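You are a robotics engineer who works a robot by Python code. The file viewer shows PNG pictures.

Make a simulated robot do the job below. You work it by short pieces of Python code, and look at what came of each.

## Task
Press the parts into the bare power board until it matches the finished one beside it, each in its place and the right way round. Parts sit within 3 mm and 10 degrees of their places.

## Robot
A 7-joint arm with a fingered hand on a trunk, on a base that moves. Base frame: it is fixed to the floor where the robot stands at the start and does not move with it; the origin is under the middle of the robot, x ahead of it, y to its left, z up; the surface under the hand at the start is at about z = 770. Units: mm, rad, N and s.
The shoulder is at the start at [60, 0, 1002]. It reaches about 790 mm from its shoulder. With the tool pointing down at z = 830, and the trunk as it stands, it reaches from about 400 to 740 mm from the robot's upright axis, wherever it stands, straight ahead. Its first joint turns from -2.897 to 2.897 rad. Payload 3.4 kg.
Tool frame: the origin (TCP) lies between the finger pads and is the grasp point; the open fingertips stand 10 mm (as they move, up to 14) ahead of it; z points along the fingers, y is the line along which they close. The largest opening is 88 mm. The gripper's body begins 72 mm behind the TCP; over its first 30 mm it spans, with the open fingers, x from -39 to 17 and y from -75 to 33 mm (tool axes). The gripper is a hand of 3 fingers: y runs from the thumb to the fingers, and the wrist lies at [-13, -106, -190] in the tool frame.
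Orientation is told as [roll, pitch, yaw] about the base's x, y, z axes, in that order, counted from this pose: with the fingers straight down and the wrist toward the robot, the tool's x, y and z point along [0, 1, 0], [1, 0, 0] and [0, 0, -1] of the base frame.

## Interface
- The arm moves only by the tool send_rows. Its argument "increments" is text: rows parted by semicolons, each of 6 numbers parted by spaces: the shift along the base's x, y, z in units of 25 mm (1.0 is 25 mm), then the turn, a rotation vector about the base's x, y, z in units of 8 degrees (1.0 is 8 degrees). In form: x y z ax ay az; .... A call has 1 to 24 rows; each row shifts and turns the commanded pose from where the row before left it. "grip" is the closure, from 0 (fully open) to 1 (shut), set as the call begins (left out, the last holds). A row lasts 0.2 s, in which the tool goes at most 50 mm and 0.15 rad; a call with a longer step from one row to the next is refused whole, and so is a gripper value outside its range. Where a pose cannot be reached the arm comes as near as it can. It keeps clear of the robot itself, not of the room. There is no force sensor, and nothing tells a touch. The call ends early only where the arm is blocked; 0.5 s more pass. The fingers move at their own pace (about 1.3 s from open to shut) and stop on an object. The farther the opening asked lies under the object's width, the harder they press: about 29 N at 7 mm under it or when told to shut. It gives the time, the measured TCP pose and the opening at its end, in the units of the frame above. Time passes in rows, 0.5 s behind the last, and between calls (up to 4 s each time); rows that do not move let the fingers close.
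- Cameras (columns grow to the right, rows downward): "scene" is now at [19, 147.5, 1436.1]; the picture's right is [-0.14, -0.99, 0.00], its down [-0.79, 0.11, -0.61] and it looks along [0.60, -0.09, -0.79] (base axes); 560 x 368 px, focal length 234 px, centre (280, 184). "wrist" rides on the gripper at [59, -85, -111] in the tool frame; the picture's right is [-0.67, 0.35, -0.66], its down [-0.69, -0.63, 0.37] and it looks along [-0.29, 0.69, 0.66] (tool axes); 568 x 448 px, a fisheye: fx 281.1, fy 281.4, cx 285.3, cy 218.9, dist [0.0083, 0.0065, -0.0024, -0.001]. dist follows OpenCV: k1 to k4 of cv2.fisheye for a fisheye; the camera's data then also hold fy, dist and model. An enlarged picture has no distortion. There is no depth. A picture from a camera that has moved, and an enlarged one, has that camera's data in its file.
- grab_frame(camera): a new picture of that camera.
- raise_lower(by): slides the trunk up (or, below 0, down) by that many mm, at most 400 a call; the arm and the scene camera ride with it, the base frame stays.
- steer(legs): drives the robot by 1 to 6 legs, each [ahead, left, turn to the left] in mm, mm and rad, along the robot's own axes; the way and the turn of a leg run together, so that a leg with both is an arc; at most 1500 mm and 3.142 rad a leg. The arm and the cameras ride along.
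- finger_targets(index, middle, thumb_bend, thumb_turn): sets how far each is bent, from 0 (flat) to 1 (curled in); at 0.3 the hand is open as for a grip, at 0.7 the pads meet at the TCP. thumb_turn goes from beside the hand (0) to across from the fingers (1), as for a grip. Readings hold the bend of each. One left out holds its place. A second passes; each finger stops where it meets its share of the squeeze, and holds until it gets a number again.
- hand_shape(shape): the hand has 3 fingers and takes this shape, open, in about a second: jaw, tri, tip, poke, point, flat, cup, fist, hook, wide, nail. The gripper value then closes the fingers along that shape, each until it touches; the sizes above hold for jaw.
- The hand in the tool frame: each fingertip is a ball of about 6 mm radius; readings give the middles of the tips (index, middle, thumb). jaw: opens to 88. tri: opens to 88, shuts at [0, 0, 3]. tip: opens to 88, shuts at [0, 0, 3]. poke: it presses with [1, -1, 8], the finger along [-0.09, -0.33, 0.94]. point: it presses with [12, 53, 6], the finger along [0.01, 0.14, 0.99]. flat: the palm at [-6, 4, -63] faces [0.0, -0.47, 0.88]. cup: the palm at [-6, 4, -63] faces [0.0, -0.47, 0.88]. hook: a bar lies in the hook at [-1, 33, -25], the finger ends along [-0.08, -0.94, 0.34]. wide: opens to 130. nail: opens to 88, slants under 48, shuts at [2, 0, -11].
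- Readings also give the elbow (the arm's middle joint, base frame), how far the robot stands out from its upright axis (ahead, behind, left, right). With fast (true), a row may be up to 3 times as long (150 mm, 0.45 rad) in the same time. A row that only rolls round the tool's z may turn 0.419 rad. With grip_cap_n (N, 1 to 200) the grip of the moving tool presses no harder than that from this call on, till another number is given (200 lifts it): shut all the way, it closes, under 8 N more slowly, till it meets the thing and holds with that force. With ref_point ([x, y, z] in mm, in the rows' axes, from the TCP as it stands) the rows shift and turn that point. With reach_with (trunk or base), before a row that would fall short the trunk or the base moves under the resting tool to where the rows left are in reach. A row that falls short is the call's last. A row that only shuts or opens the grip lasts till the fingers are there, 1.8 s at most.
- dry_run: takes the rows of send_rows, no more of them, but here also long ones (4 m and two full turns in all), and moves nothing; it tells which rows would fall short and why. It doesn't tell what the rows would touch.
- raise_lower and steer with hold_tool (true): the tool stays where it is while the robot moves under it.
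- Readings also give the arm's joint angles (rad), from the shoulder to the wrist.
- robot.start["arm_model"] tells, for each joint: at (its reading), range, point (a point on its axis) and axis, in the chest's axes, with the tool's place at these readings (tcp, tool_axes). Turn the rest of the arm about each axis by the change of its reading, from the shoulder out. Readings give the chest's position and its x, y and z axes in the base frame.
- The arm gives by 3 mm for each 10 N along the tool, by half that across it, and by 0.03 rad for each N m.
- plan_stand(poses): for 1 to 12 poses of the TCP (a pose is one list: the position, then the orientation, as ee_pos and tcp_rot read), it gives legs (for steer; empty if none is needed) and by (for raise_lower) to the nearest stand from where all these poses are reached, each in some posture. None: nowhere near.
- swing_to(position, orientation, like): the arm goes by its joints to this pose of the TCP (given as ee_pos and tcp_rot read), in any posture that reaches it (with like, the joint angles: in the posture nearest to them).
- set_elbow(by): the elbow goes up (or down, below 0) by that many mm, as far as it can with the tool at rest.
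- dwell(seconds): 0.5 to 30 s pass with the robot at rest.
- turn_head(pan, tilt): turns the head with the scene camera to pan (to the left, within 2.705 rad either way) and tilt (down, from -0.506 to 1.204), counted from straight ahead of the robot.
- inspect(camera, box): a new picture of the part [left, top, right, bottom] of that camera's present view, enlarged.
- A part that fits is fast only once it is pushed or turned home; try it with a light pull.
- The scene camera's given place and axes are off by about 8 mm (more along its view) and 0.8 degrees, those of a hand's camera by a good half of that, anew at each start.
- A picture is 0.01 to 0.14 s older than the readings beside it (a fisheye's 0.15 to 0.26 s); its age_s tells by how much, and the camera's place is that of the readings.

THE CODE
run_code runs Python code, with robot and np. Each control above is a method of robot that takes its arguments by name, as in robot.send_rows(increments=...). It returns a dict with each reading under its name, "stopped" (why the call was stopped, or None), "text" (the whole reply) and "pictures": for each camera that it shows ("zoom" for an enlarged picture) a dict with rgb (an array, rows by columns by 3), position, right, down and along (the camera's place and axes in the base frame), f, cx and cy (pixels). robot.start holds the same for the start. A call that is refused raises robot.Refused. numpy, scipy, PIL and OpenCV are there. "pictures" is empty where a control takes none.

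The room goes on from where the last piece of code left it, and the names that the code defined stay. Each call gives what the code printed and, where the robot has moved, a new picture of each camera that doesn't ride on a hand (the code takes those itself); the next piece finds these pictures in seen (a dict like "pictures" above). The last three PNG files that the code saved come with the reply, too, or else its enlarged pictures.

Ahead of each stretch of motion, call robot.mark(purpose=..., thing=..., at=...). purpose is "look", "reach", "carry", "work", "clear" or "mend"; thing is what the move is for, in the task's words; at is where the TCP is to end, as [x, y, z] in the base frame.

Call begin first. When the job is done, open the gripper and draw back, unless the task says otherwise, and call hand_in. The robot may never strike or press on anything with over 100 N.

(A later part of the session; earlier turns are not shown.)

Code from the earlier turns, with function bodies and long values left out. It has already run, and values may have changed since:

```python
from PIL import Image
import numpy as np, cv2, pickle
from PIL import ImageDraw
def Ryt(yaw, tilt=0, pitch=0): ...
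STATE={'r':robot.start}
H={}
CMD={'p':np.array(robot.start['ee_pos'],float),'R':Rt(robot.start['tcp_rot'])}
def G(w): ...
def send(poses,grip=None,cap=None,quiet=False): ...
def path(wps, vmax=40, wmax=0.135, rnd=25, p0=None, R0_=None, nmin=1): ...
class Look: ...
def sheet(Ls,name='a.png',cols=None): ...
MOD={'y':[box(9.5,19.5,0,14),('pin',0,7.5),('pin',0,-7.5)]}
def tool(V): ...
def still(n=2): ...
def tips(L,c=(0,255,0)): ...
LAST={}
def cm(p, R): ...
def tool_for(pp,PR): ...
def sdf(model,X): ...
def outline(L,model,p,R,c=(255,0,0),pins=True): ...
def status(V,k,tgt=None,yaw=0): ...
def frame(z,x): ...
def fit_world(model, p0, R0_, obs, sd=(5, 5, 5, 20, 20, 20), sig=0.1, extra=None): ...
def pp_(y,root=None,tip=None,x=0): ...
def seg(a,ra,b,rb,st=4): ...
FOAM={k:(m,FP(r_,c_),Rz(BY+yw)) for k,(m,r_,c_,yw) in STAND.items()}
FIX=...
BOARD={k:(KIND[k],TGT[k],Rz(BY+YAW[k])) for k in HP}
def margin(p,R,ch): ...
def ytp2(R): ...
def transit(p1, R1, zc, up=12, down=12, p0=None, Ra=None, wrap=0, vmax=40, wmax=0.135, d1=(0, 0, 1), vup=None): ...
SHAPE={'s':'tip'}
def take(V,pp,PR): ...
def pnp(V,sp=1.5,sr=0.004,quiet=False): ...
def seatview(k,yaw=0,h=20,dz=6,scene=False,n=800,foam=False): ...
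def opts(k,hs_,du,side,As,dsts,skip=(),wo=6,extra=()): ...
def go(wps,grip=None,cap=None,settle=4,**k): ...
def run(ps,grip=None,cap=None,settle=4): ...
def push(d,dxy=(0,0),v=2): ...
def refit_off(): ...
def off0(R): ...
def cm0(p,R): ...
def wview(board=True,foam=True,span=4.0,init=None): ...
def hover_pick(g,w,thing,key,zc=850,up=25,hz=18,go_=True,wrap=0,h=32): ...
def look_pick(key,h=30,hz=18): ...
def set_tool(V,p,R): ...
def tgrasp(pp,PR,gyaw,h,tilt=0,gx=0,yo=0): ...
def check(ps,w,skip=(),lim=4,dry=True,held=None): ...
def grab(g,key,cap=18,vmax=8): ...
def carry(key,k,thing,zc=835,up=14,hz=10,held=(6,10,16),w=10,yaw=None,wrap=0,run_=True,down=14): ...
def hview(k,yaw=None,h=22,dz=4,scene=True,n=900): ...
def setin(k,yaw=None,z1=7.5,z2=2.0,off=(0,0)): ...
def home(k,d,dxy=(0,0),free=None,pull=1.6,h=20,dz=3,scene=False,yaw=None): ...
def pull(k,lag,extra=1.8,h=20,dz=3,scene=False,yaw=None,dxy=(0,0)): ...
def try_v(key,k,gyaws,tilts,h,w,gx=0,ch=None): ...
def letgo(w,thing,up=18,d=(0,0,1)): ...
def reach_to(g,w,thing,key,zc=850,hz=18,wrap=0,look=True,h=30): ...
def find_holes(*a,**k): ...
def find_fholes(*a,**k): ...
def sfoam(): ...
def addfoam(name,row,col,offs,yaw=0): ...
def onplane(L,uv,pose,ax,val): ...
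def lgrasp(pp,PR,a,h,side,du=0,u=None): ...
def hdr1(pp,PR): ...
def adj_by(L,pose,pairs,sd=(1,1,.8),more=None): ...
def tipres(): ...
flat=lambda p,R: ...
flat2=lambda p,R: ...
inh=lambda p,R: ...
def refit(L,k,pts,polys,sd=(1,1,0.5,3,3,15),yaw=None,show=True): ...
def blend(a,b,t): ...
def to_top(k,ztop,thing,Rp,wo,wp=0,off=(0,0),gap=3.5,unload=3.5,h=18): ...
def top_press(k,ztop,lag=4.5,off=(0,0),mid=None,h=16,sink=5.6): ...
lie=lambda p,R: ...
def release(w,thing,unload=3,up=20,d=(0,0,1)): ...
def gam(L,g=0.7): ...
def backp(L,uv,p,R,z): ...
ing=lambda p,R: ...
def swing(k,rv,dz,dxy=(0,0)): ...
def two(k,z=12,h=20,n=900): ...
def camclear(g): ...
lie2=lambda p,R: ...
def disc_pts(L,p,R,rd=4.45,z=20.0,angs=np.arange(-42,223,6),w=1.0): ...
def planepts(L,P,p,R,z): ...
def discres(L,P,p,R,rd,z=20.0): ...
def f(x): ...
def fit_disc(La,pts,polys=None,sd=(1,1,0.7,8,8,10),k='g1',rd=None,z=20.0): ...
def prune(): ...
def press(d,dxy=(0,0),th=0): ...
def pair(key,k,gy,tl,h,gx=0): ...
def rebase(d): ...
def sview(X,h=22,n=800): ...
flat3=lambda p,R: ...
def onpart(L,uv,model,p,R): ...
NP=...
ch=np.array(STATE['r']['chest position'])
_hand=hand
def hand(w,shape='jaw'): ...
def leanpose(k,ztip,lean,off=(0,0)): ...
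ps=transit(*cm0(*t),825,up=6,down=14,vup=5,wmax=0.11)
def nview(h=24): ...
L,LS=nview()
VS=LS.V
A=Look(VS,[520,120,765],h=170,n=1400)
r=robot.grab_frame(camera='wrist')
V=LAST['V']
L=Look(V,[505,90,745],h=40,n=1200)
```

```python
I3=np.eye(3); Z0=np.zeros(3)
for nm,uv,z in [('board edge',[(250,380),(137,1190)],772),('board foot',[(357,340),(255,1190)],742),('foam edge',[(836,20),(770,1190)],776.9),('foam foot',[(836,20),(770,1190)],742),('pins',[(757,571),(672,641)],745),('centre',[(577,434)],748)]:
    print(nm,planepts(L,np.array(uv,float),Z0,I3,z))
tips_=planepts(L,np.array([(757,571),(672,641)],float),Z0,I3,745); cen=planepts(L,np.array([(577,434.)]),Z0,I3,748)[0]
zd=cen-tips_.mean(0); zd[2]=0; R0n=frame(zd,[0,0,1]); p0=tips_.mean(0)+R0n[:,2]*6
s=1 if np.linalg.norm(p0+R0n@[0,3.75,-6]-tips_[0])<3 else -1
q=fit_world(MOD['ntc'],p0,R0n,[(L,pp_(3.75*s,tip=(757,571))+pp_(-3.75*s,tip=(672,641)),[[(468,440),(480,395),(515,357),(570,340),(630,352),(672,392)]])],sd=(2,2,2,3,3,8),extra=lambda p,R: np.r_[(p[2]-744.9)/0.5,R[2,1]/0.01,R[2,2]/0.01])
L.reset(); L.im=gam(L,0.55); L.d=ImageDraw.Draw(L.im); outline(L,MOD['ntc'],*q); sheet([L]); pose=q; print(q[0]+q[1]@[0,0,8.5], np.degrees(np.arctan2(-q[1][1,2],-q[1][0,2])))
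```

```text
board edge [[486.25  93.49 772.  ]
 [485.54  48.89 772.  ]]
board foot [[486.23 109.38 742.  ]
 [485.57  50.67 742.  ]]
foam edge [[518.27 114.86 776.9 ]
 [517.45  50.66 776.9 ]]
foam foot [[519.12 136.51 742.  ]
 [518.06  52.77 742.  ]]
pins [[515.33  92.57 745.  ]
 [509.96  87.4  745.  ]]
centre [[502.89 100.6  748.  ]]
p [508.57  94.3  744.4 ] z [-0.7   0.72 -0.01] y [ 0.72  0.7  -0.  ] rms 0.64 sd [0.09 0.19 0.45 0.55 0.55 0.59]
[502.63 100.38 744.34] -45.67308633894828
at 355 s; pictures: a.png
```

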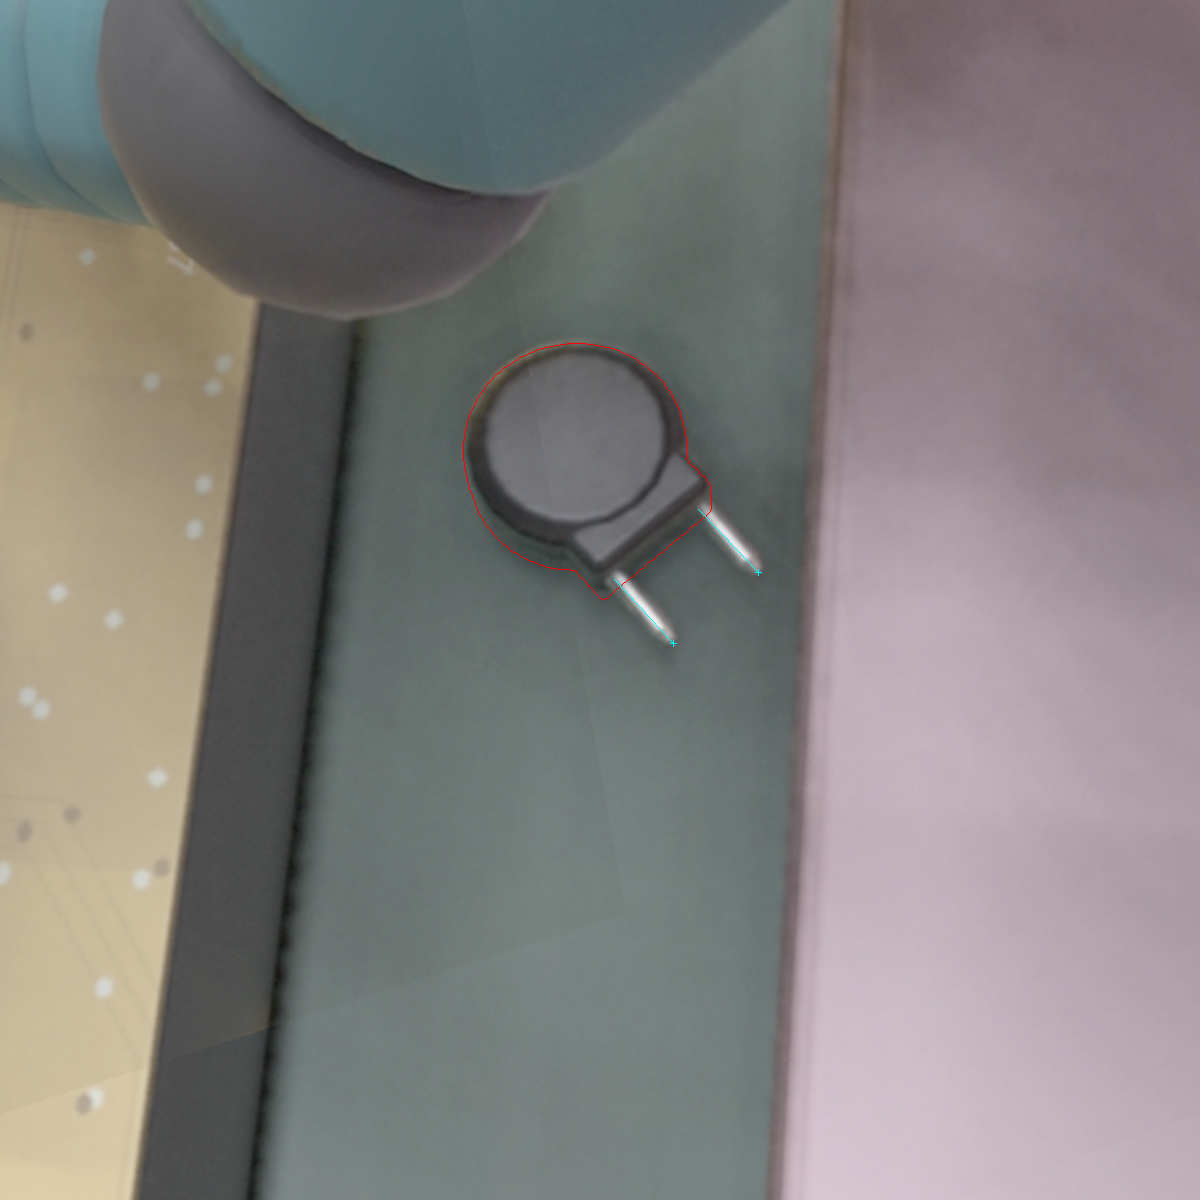

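```python
tp,tR=tool(V)
B=Look(VS,tp+tR@[0,0,-35],h=55,n=1300); gam(B,0.7).save('a.png')
P3=tR[:,[1,2,0]]
def tl(uv,x): return planepts(A,np.array(uv,float),tp,P3,x)[:,[2,0,1]]
print('mid DIP,PIP',tl([(687,720),(592,752)],-4)); print('idx',tl([(650,820),(593,819),(531,746),(565,577)],8)); print('thumb',tl([(700,818),(772,805),(818,690)],7))
print(V.tips); print([sdf(MOD[FIX[k][0]],(np.array([[502.7,100.5,760]])-FIX[k][1])@FIX[k][2]) for k in ('board','foam')])
```

```text
mid DIP,PIP [[ -4.    -2.39 -34.99]
 [ -4.    19.18 -26.82]]
idx [[  8.     5.05 -13.19]
 [  8.    18.   -12.95]
 [  8.    32.56 -29.12]
 [  8.    26.01 -67.73]]
thumb [[  7.    -6.26 -13.92]
 [  7.   -22.49 -17.48]
 [  7.   -31.95 -44.07]]
[[  2.6   4.  -11.7]
 [ -7.4  -2.4 -49.1]
 [  2.3  -4.2 -12. ]]
[array([17.32]), array([16.71])]
at 355 s; pictures: a.png
```

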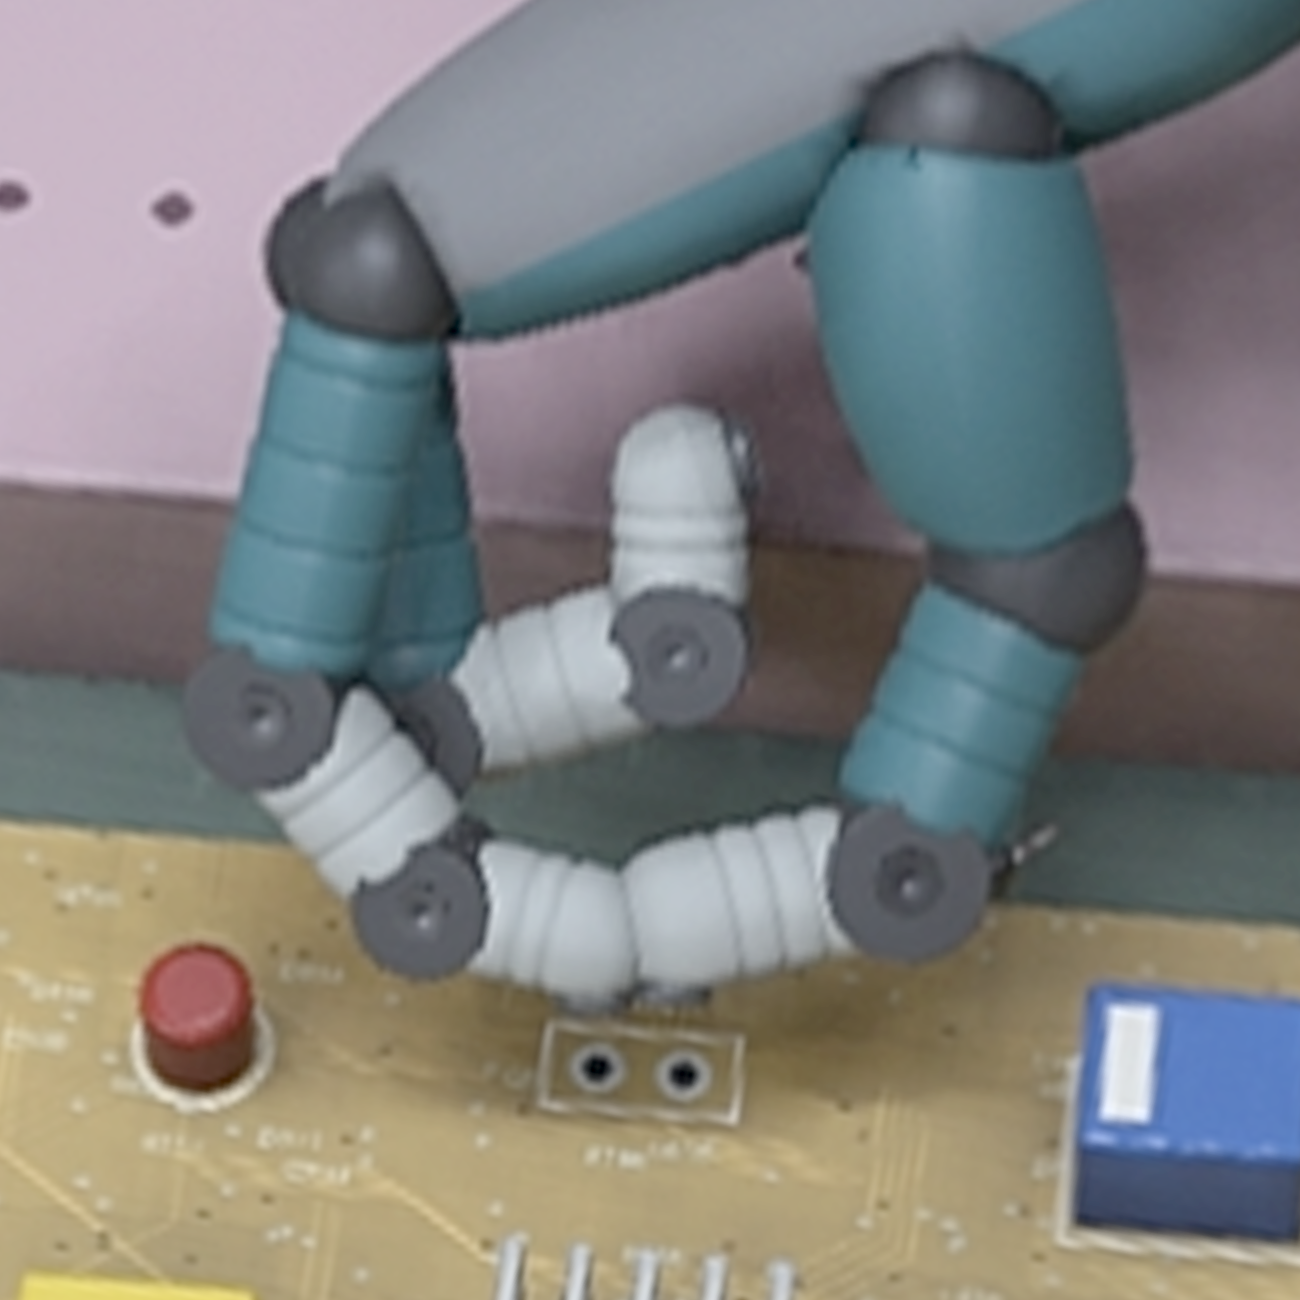

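```python
FIX['board']=('board',FIX['board'][1]+[0.9,0,0],FIX['board'][2]); FIX['foam']=('foam',FIX['foam'][1]+[-1.3,0,0],FIX['foam'][2])
def hand2(w):
    t=w/2+6; I=lambda xs,ys: np.interp(t,xs,ys)
    tip=(0.5,t,3.4); d=(1.5,I([6,10.3,17.5,35,50],[18,21,24.6,40.4,50]),I([6,10.3,17.5,35,50],[-3.5,-4.7,-7.4,-9.2,-10.5])); m=(4.5,I([6,10.3,17.5,35,50],[27,29.5,31.6,40.2,45]),I([10.3,17.5,35,50],[-26.4,-28,-30,-31.6])); k=(8.6,26,-66)
    S=[seg(tip,6,d,6.8,4),seg(d,6.8,m,7.6),seg(m,7.6,k,8.5),seg((-12,26,-66),8.5,(-11,25,-26),7.6),seg((-11,25,-26),7.6,(-9,3,-26),6.8)]
    d=(0,-I([7.4,19,36.5,50],[16,27,42,47]),I([7.4,19,50],[-12.5,-15,-15])); m=(0,-I([7.4,19,36.5],[30,35,39]),-42)
    S+=[seg((0,-t,3),6.5,d,8.2,4),seg(d,8.2,m,9.5),seg(m,9.5,(0,-27,-60),15)]
    return np.concatenate(S)
cen=pose[0]+pose[1]@[0,0,8.5]
Wd={k:FIX[k] for k in ('board','foam')}; Wd['relay']=BOARD['relay']; Wd['fuse']=BOARD['fuse']
def clr2(p,R,w,W):
    S=hand2(w); X=p+S[:,:3]@R.T; return {k:round(float((sdf(MOD[m],(X-pp)@PR)-S[:,3]).min()),1) for k,(m,pp,PR) in W.items()}
for yaw in (-91,-97,-103,-108,89,83,77):
    for tl_ in (0,-4,-8,-12):
        R=Ryt(yaw,tl_); p=np.r_[cen[:2],742+6.3]-R@[0.4,0,3]
        print(yaw,tl_,clr2(p,R,23,Wd),np.round(margin(p,R,ch)[:2],2))
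```

```text
-91 0 {'board': -0.4, 'foam': 4.2, 'relay': 12.6, 'fuse': 31.9} [0.  0.7]
-91 -4 {'board': 1.6, 'foam': 2.0, 'relay': 15.1, 'fuse': 34.2} [0.   0.75]
-91 -8 {'board': 3.6, 'foam': -0.2, 'relay': 17.2, 'fuse': 36.4} [0.   0.73]
-91 -12 {'board': 5.6, 'foam': -2.4, 'relay': 19.4, 'fuse': 38.5} [0.   0.64]
-97 0 {'board': -1.8, 'foam': 4.0, 'relay': 10.0, 'fuse': 34.8} [0.   0.64]
-97 -4 {'board': -0.2, 'foam': 1.9, 'relay': 12.6, 'fuse': 37.2} [0.   0.69]
-97 -8 {'board': 1.6, 'foam': -0.1, 'relay': 14.7, 'fuse': 39.5} [0.   0.66]
-97 -12 {'board': 3.5, 'foam': -2.1, 'relay': 16.8, 'fuse': 41.6} [0.   0.58]
-103 0 {'board': -2.3, 'foam': 0.9, 'relay': 7.6, 'fuse': 37.9} [0.   0.57]
-103 -4 {'board': -1.3, 'foam': -1.1, 'relay': 10.1, 'fuse': 40.4} [0.   0.63]
-103 -8 {'board': 0.1, 'foam': -3.1, 'relay': 12.2, 'fuse': 42.7} [0.  0.6]
-103 -12 {'board': 1.7, 'foam': -5.1, 'relay': 14.3, 'fuse': 44.6} [0.   0.51]
-108 0 {'board': -2.3, 'foam': -1.5, 'relay': 5.8, 'fuse': 40.6} [0.   0.52]
-108 -4 {'board': -1.6, 'foam': -3.5, 'relay': 8.2, 'fuse': 43.1} [0.   0.58]
-108 -8 {'board': -0.7, 'foam': -5.4, 'relay': 10.2, 'fuse': 45.3} [0.   0.55]
-108 -12 {'board': 0.5, 'foam': -7.4, 'relay': 12.3, 'fuse': 47.0} [0.   0.46]
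89 0 {'board': 5.9, 'foam': -3.6, 'relay': 23.2, 'fuse': 30.7} [0.   0.95]
89 -4 {'board': 4.1, 'foam': -1.5, 'relay': 19.9, 'fuse': 28.9} [0.   0.88]
89 -8 {'board': 2.2, 'foam': 0.7, 'relay': 16.5, 'fuse': 27.1} [0.   0.82]
89 -12 {'board': 0.3, 'foam': 2.9, 'relay': 13.0, 'fuse': 25.3} [0.   0.76]
83 0 {'board': 5.2, 'foam': -6.1, 'relay': 19.7, 'fuse': 33.1} [0.  0.9]
83 -4 {'board': 3.5, 'foam': -3.9, 'relay': 16.7, 'fuse': 31.0} [0.   0.83]
83 -8 {'board': 1.7, 'foam': -1.8, 'relay': 13.4, 'fuse': 28.8} [0.   0.77]
83 -12 {'board': -0.0, 'foam': 0.4, 'relay': 10.1, 'fuse': 26.6} [0.   0.71]
77 0 {'board': 2.4, 'foam': -7.2, 'relay': 16.3, 'fuse': 35.7} [0.   0.84]
77 -4 {'board': 0.7, 'foam': -6.0, 'relay': 13.5, 'fuse': 33.4} [0.   0.78]
77 -8 {'board': -1.1, 'foam': -4.0, 'relay': 10.4, 'fuse': 30.9} [0.   0.72]
77 -12 {'board': -2.8, 'foam': -2.0, 'relay': 7.3, 'fuse': 28.3} [0.   0.67]
at 355 s; pictures: none, as the robot has not moved
```

```python
FOAM['ntcL']=('ntc',*pose); hand=lambda w,shape='jaw': _hand(w,'tip'); SHAPE['s']='tip'
Rg=Ryt(88.5,-8); pc=np.r_[cen[0]-0.7,cen[1]-0.7,742+6.3]; g=(pc-Rg@[0.4,0,3],Rg)
print(clr2(*g,22,Wd))
robot.mark(purpose='mend',thing='black disc thermistor (fallen into the gap)',at=list(g[0]))
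up=-Rg[:,2]
ps=transit(*cm0(g[0]+[0,0,62],Rg),815,up=10,down=0.1,vup=8); print(check(ps,0,lim=3))
run(ps,settle=0)
r=robot.hand_shape(shape='tip'); STATE['r']=r
r=go([cm0(g[0]+[0,0,36],Rg)],grip=G(21.5),cap=10,vmax=6); print(r['fingertips'])
V=wview(); L=Look(V,cen+[0,0,15],h=45,n=1200); L.im=gam(L,0.6); L.d=ImageDraw.Draw(L.im); tips(L); outline(L,MOD['ntc'],*pose); sheet([L])
```

```text
{'board': 1.7, 'foam': 1.2, 'relay': 15.6, 'fuse': 27.4}
10 rows; near: {}
every row is in reach
True
t 357.1 pos [505.6  97.  813.3] rpy [-7.96  0.4  88.52] w 0.2 err [ 3.09 -1.25  2.74] [-0.4   0.05  0.02] stopped None
t 360.2 pos [503.8  98.2 786.2] rpy [-7.85  0.23 88.46] w 22.9 err [ 1.29 -0.05  1.64] [-0.23  0.16 -0.04] stopped None
[[-0.1, 16.9, 2.7], [-6.8, -3.0, -39.0], [-0.5, -17.4, 1.9]]
pnp n 33 rms 0.59 max 2.9 sd [0.02 0.02 0.01]
tool [501.18 100.11 787.86] [-7.89  0.19 88.62] minus cmd [-1.33  1.86  3.3 ] [-0.18  0.12  0.12]
at 360 s; pictures: scene, a.png
```

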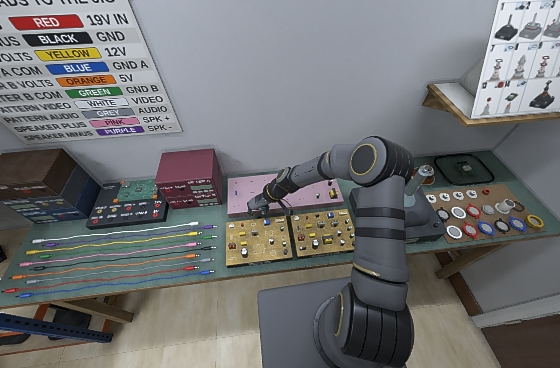

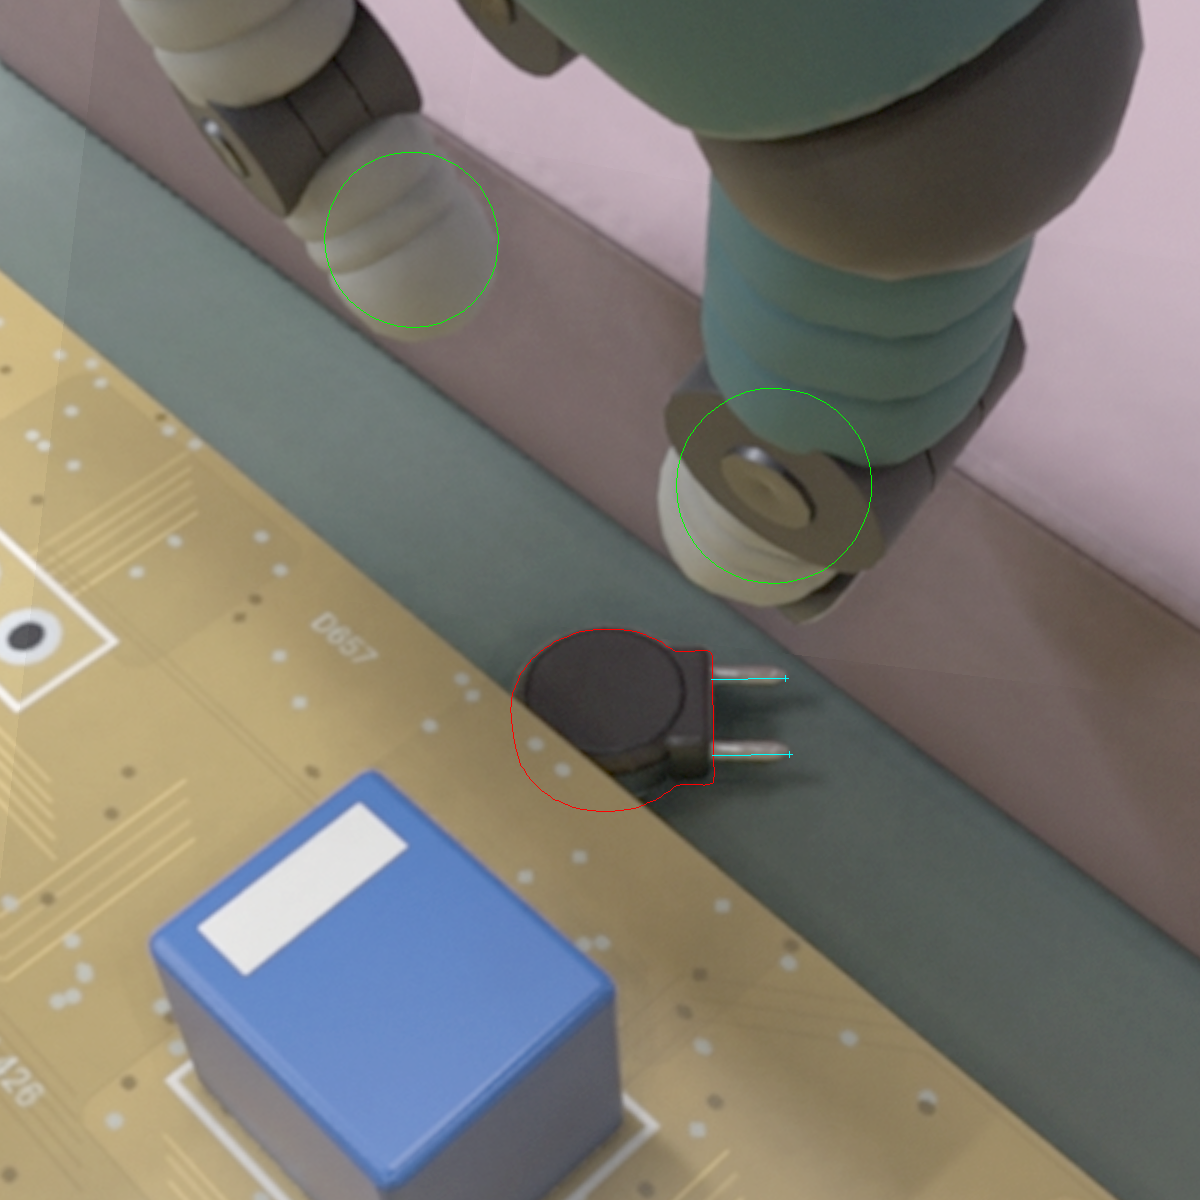

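```python
pose=(pose[0]+[0,0,0.35],pose[1]); FOAM['ntcL']=('ntc',*pose); cen=pose[0]+pose[1]@[0,0,8.5]
r=go([cm(g[0]+[0,0,12],Rg),cm(g[0]+[0,0,0.2],Rg)],vmax=6,rnd=1); print(r['fingertips'])
V=wview(); tp,tR=tool(V); print('pinch',tp+tR@[0.4,0,3],'wanted',pc)
L=Look(V,cen+[0,0,5],h=28,n=1000); L.im=gam(L,0.55); L.d=ImageDraw.Draw(L.im); outline(L,MOD['ntc'],*pose)
LS=sview(cen+[0,0,5],35,1000); LS.im=gam(LS,0.6); LS.d=ImageDraw.Draw(LS.im); outline(LS,MOD['ntc'],*pose); sheet([L,LS])
```

```text
t 362.7 pos [504.9  98.  749.3] rpy [-8.02 -0.11 88.52] w 23.2 err [1.66 0.18 1.07] [-0.07  0.09  0.14] stopped None
[[-0.1, 16.9, 2.7], [-6.8, -2.7, -39.5], [-0.5, -17.4, 1.9]]
pnp n 29 rms 0.71 max 2.8 sd [0.02 0.02 0.01]
tool [502.76  99.83 752.19] [-7.95 -0.21 88.63] minus cmd [-0.48  2.01  3.96] [0.03 0.16 0.25]
pinch [502.78  99.84 749.16] wanted [501.93  99.68 748.3 ]
pnp n 30 rms 0.22 max 0.8 sd [0.71 0.72 0.27]
at 363 s; pictures: scene, a.png
```

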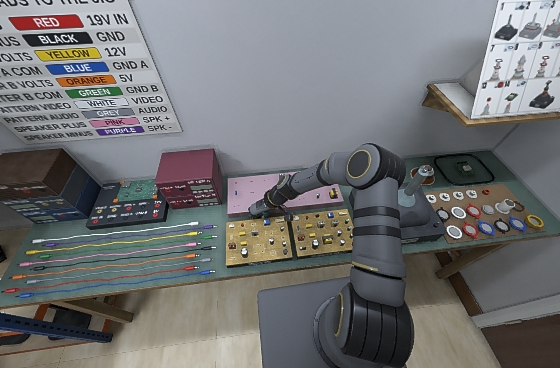

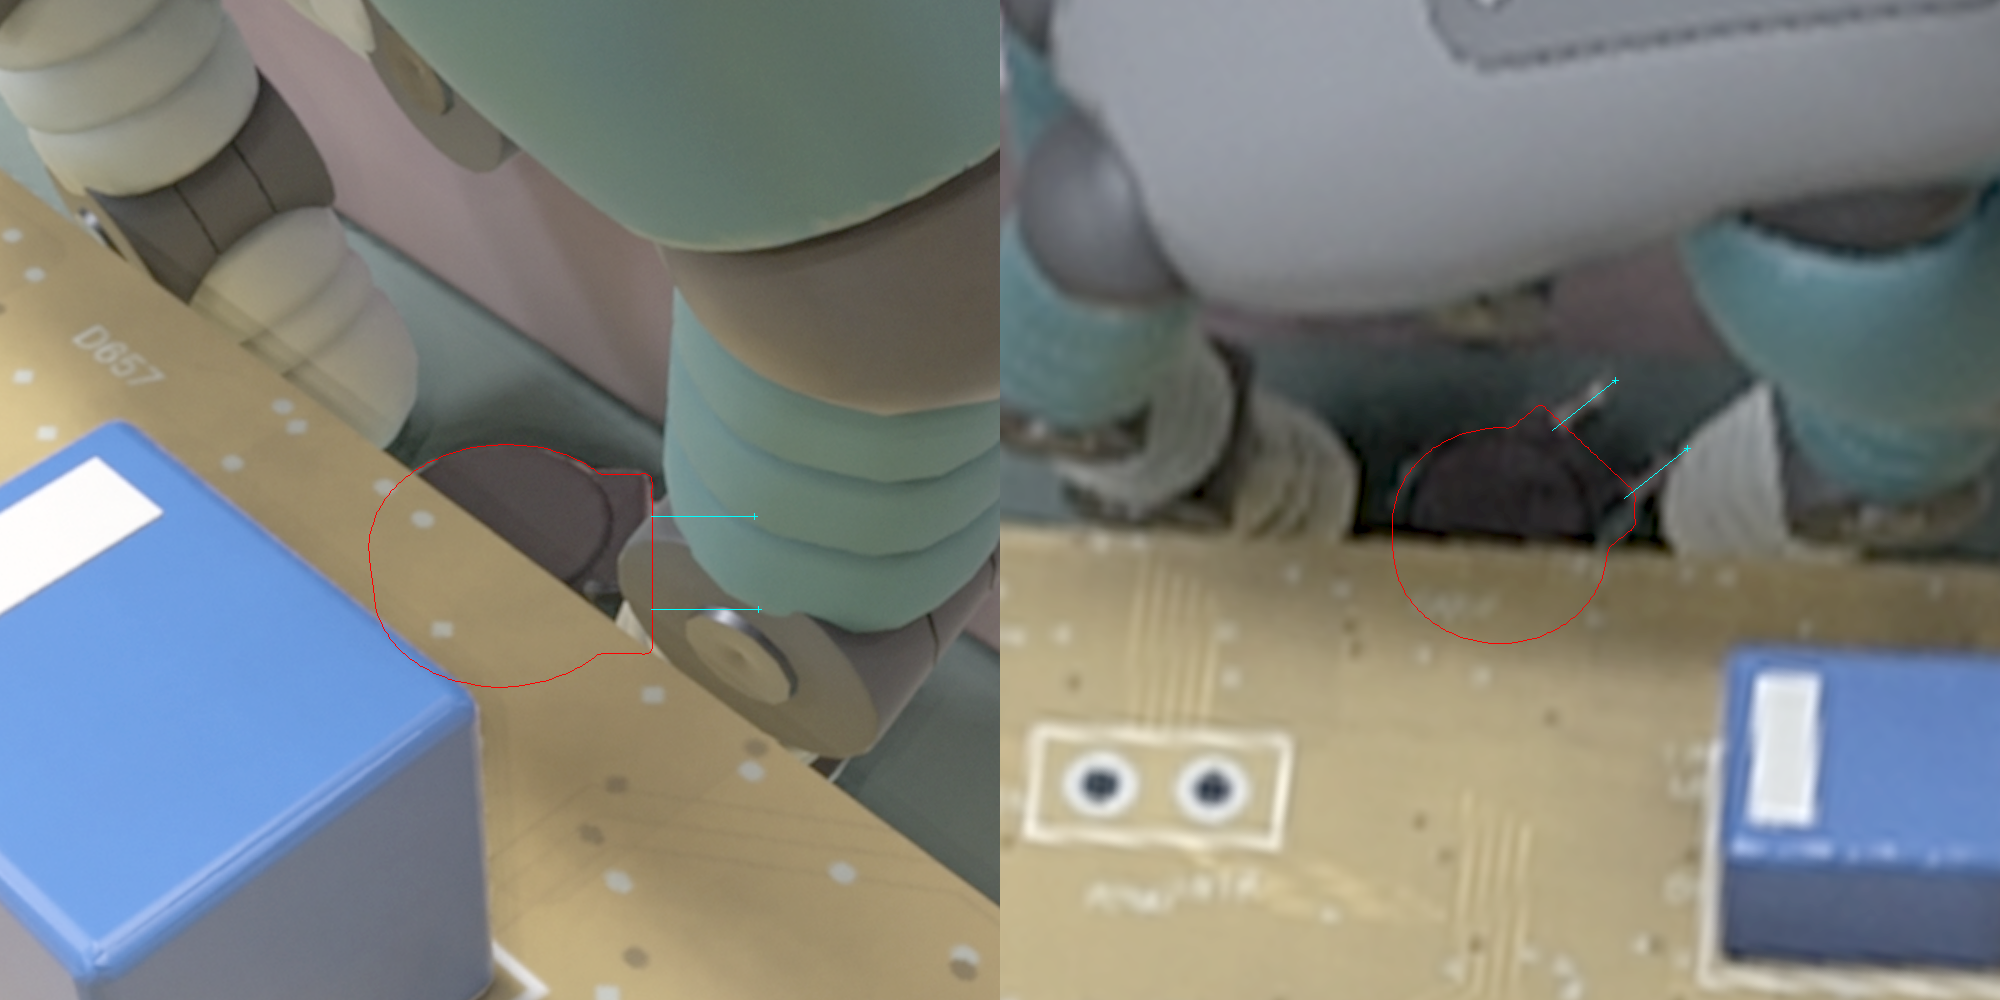

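```python
send([(CMD['p']+[-0.8,0,-1.0],CMD['R'])]*2,quiet=True)
send(still(1),grip=1,cap=4,quiet=True); r=send(still(4)); print(r['fingertips'])
def trench():
    V=wview(); tp,tR=tool(V); c_=tp+tR@[0.4,0,3]; print('pinch',c_)
    L=Look(V,c_,h=22,n=1000); L.im=gam(L,0.5); L.d=ImageDraw.Draw(L.im); outline(L,MOD['ntc'],*pose)
    LS=sview(c_,26,1000); LS.im=gam(LS,0.5); LS.d=ImageDraw.Draw(LS.im); outline(LS,MOD['ntc'],*pose); sheet([L,LS]); return L,LS
L,LS=trench()
```

```text
t 365.4 pos [504.2  98.1 751.2] rpy [-8.02 -0.17 88.69] w 1.9 err [1.76 0.28 3.97] [-0.01  0.09  0.31] stopped None
[[1.3, 6.2, 3.5], [-6.7, -3.1, -46.0], [0.8, -13.0, 3.8]]
pnp n 29 rms 0.58 max 2.7 sd [0.02 0.02 0.01]
tool [501.3  100.64 752.75] [-7.97 -0.36 88.66] minus cmd [-1.14  2.83  5.53] [0.18 0.13 0.28]
pinch [501.32 100.66 749.73]
pnp n 29 rms 0.19 max 0.7 sd [0.73 0.72 0.28]
at 365 s; pictures: scene, a.png
```

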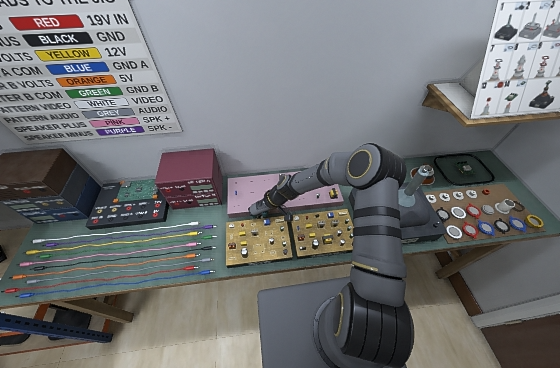

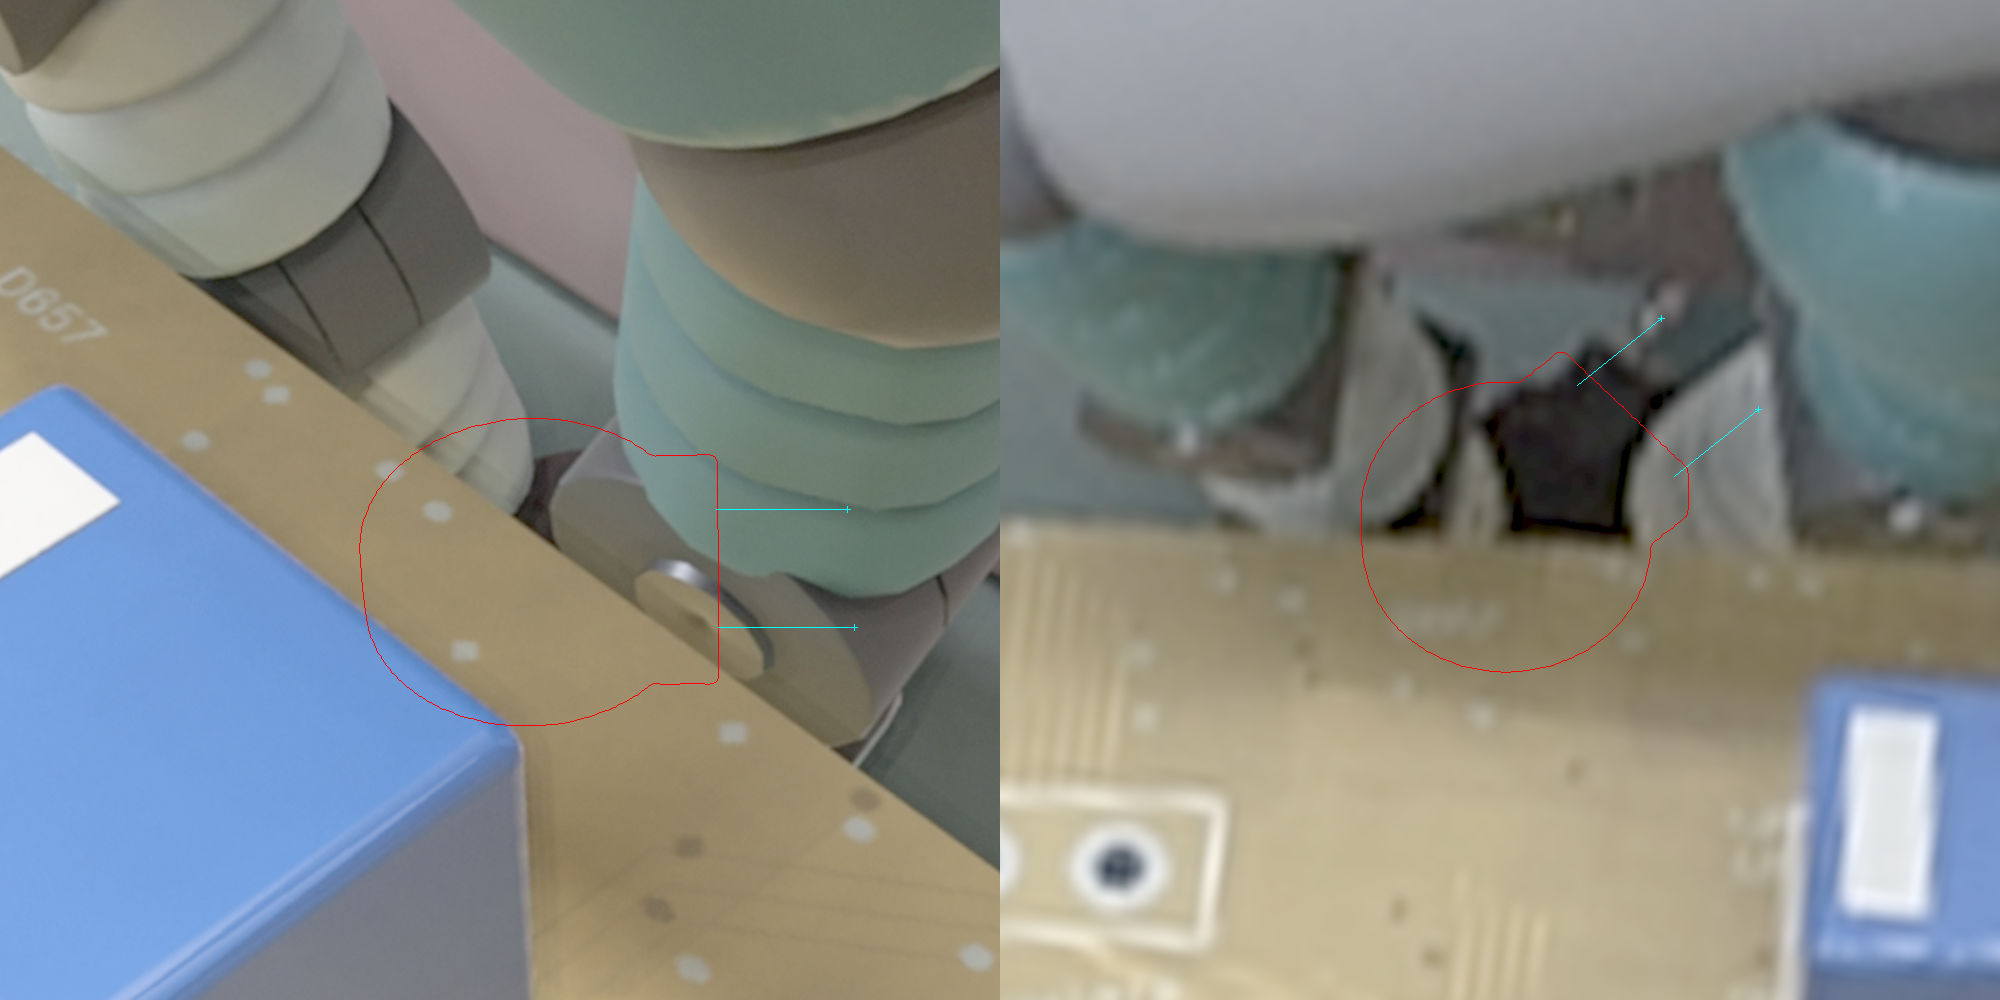

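```python
r=go([(CMD['p']+[0,0,9],CMD['R'])],vmax=3); print(r['fingertips']); L,LS=trench()
```

```text
t 367.3 pos [503.7  97.9 758. ] rpy [-7.91 -0.17 88.58] w 0.3 err [1.26 0.08 1.77] [-0.01  0.21  0.2 ] stopped None
[[1.9, 0.9, 2.9], [-6.7, -3.1, -46.0], [-0.1, -7.3, 1.7]]
pnp n 31 rms 1.03 max 6.4 sd [0.02 0.02 0.01]
tool [501.48  99.43 759.05] [-7.89 -0.27 88.63] minus cmd [-0.96  1.61  2.82] [0.09 0.22 0.26]
pinch [501.49  99.44 756.03]
pnp n 29 rms 0.19 max 0.8 sd [0.71 0.72 0.27]
at 367 s; pictures: scene, a.png
```

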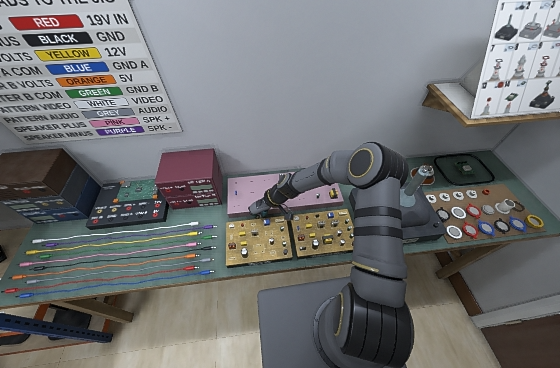

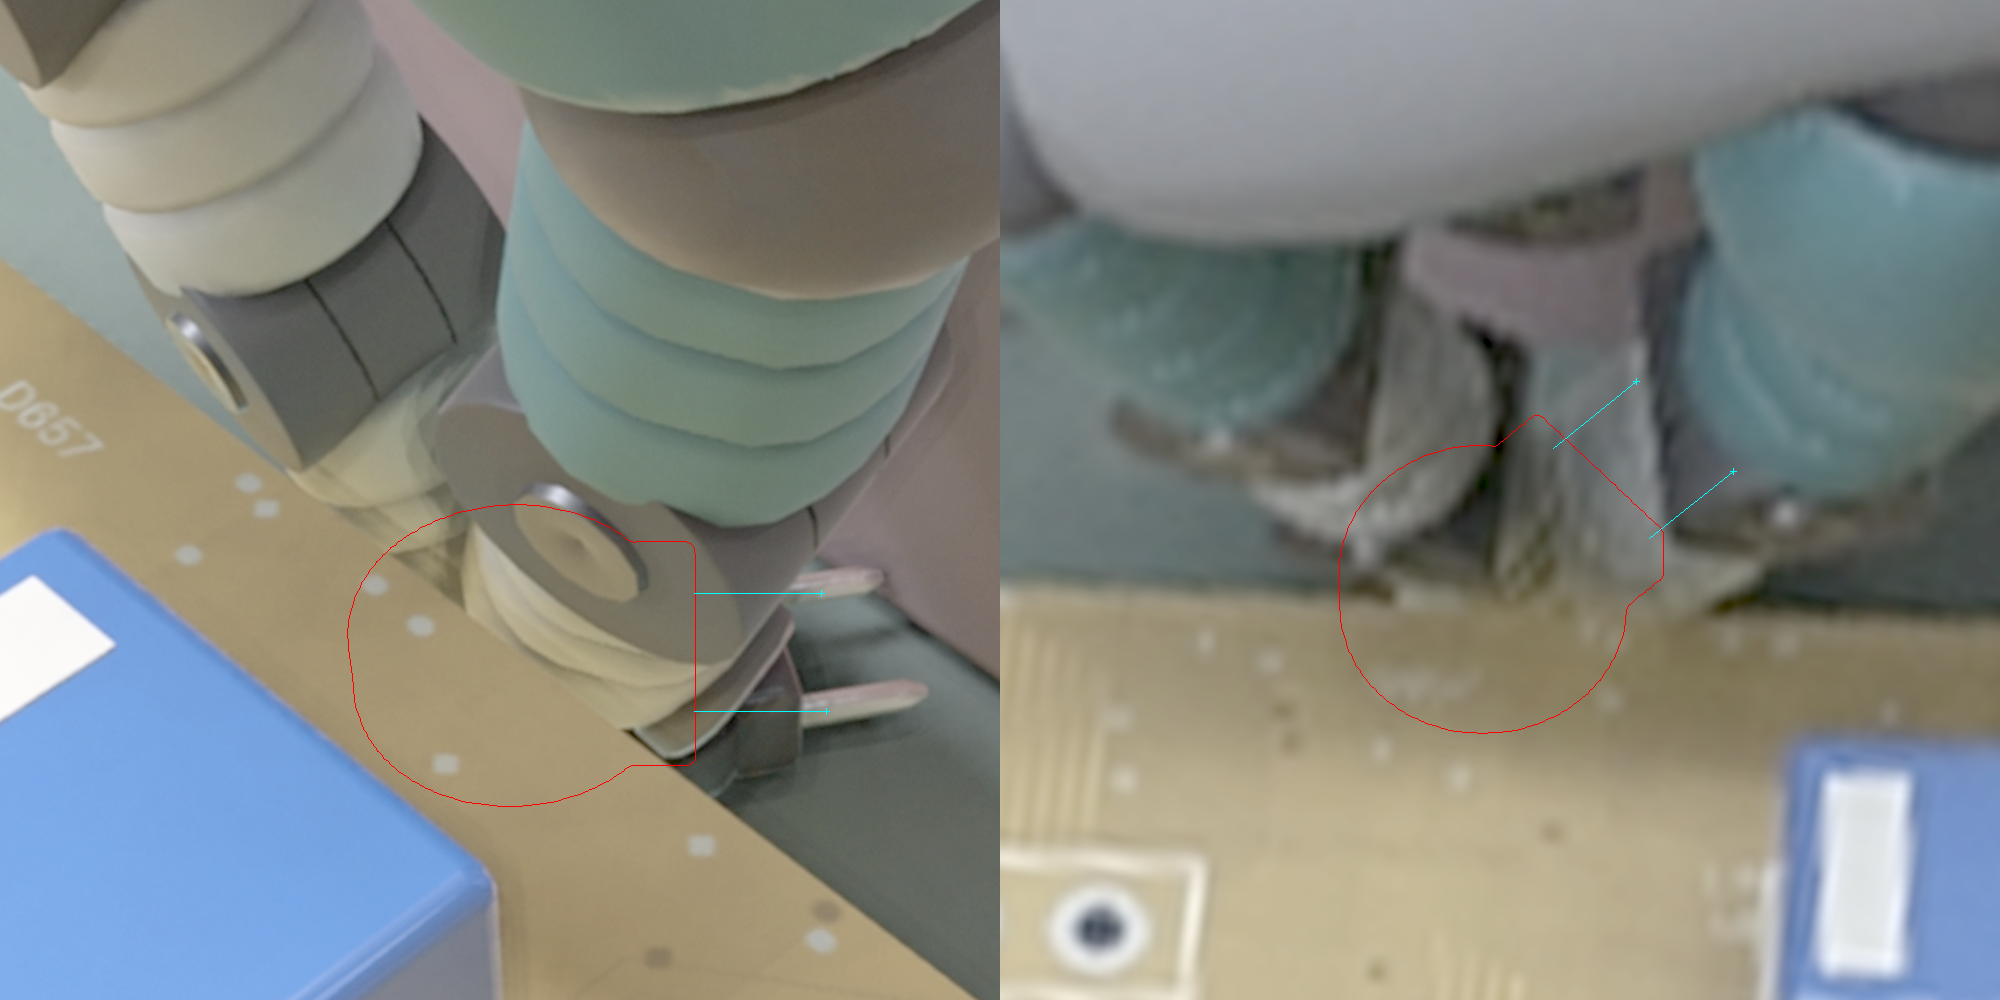

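```python
L.reset(); s=1 if L.uv(pose[0]+pose[1]@[0,3.75,-6])[0][1]<650 else -1
q=fit_world(MOD['ntc'],*pose,[(L,pp_(3.75*s,tip=(885,577))+pp_(-3.75*s,tip=(927,688))+[((0,-3.75*s,0),(800,709))],None)],sd=(5,5,0.2,1,1,20))
pose=q; cen=q[0]+q[1]@[0,0,8.5]; print(cen,np.degrees(np.arctan2(-q[1][1,2],-q[1][0,2]))); FOAM['ntcL']=('ntc',*q)
A=Look(LS.V,[530,265,745],h=95,n=1300); A.im=gam(A,0.8); A.d=ImageDraw.Draw(A.im)
for x in range(460,621,20): A.line(np.array([[x,200,742],[x,340,742.]]),(255,255,0) if x==500 else (90,90,90))
for y in range(200,341,20): A.line(np.array([[460,y,742],[620,y,742.]]),(255,255,0) if y==240 else (90,90,90))
A.im.save('a.png')
```

```text
p [511.39  91.51 744.74] z [-0.83  0.55 -0.01] y [ 0.55  0.83 -0.01] rms 0.36 sd [0.18 0.15 0.2  0.93 0.83 0.92]
[504.3   96.19 744.7 ] -33.46103019442253
at 367 s; pictures: a.png
```

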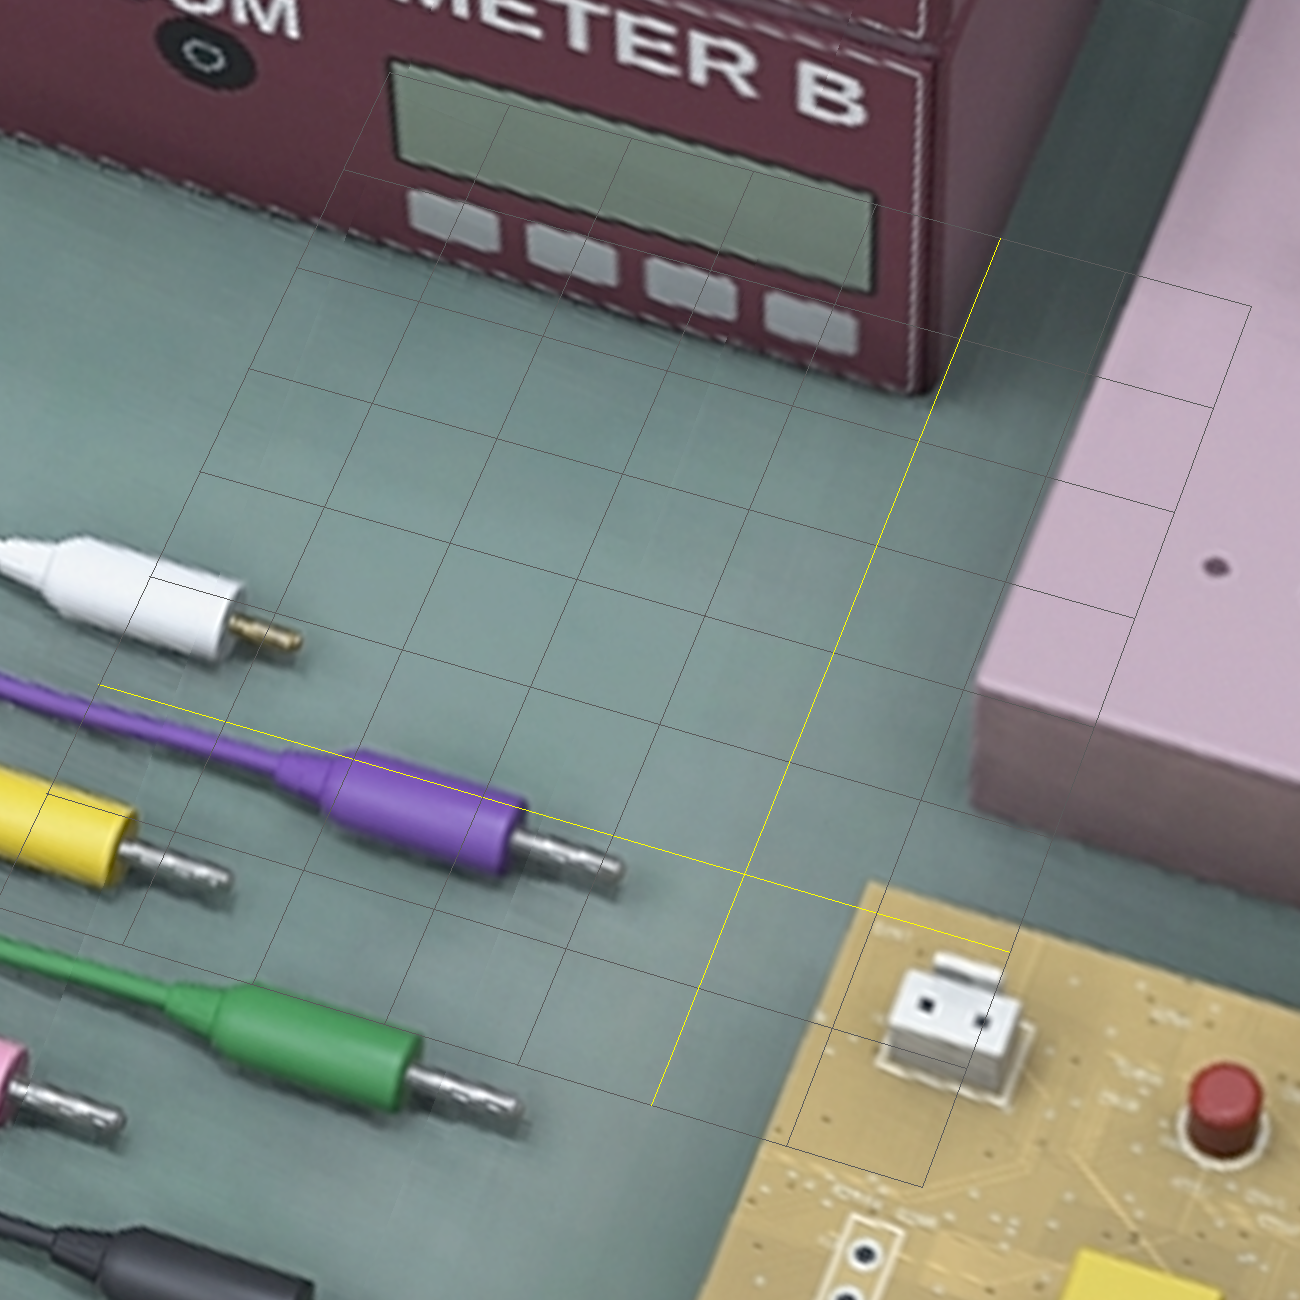

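```python
FIX['plugV']=('plug',np.array([491.,273,748]),FIX['plugY'][2]); MOD['rod']=[('cyl',2.2,-17,0,0,0)]; FIX['pinV']=('rod',np.array([491.,273,748]),FIX['plugY'][2])
tp,tR=tool(LAST['V'])
for y_ in (0,60,110,135): print(y_,clr2(tp+[0.5,y_,-1.8],tR,0,{**Wd,'white':BOARD['white'],'pinV':FIX['pinV']}))
robot.mark(purpose='mend',thing='black disc thermistor (slide it out of the gap)',at=[530,255,757])
p0=CMD['p'].copy()
r=run([(p0+[2.2,0,0],CMD['R']),(p0+[2.2,0,-2],CMD['R']),(p0+[2.2,0,-3.4],CMD['R']),(p0+[2.2,0,-3.4],CMD['R'])]+path([(p0+[0.8,45,-3.4],CMD['R'])],vmax=8,p0=p0+[2.2,0,-3.4]),settle=3); print(r['fingertips'])
pose=(pose[0]+[-1.4,45,0],pose[1]); L,LS=trench()
```

```text
0 {'board': 3.2, 'foam': 3.9, 'relay': 17.6, 'fuse': 31.3, 'white': 60.4, 'pinV': 126.0}
60 {'board': 2.5, 'foam': 4.5, 'relay': 43.8, 'fuse': 24.6, 'white': 14.9, 'pinV': 69.3}
110 {'board': 3.6, 'foam': 7.5, 'relay': 89.6, 'fuse': 25.0, 'white': 18.1, 'pinV': 24.6}
135 {'board': 3.2, 'foam': 12.6, 'relay': 113.6, 'fuse': 41.6, 'white': 16.7, 'pinV': 7.2}
t 370.6 pos [504.6 142.1 755.7] rpy [-8.02 -0.11 88.46] w 0.3 err [ 1.36 -0.72  2.87] [-0.07  0.09  0.08] stopped None
[[1.6, -2.5, 2.6], [-7.3, -3.5, -44.4], [-1.3, -9.7, 3.3]]
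pnp n 26 rms 0.82 max 2.5 sd [0.02 0.02 0.01]
tool [501.51 143.64 757.09] [-7.9  -0.22 88.63] minus cmd [-1.72  0.82  4.26] [0.04 0.21 0.25]
pinch [501.53 143.65 754.06]
pnp n 30 rms 0.21 max 0.8 sd [0.65 0.72 0.25]
at 378 s; pictures: scene, a.png
```

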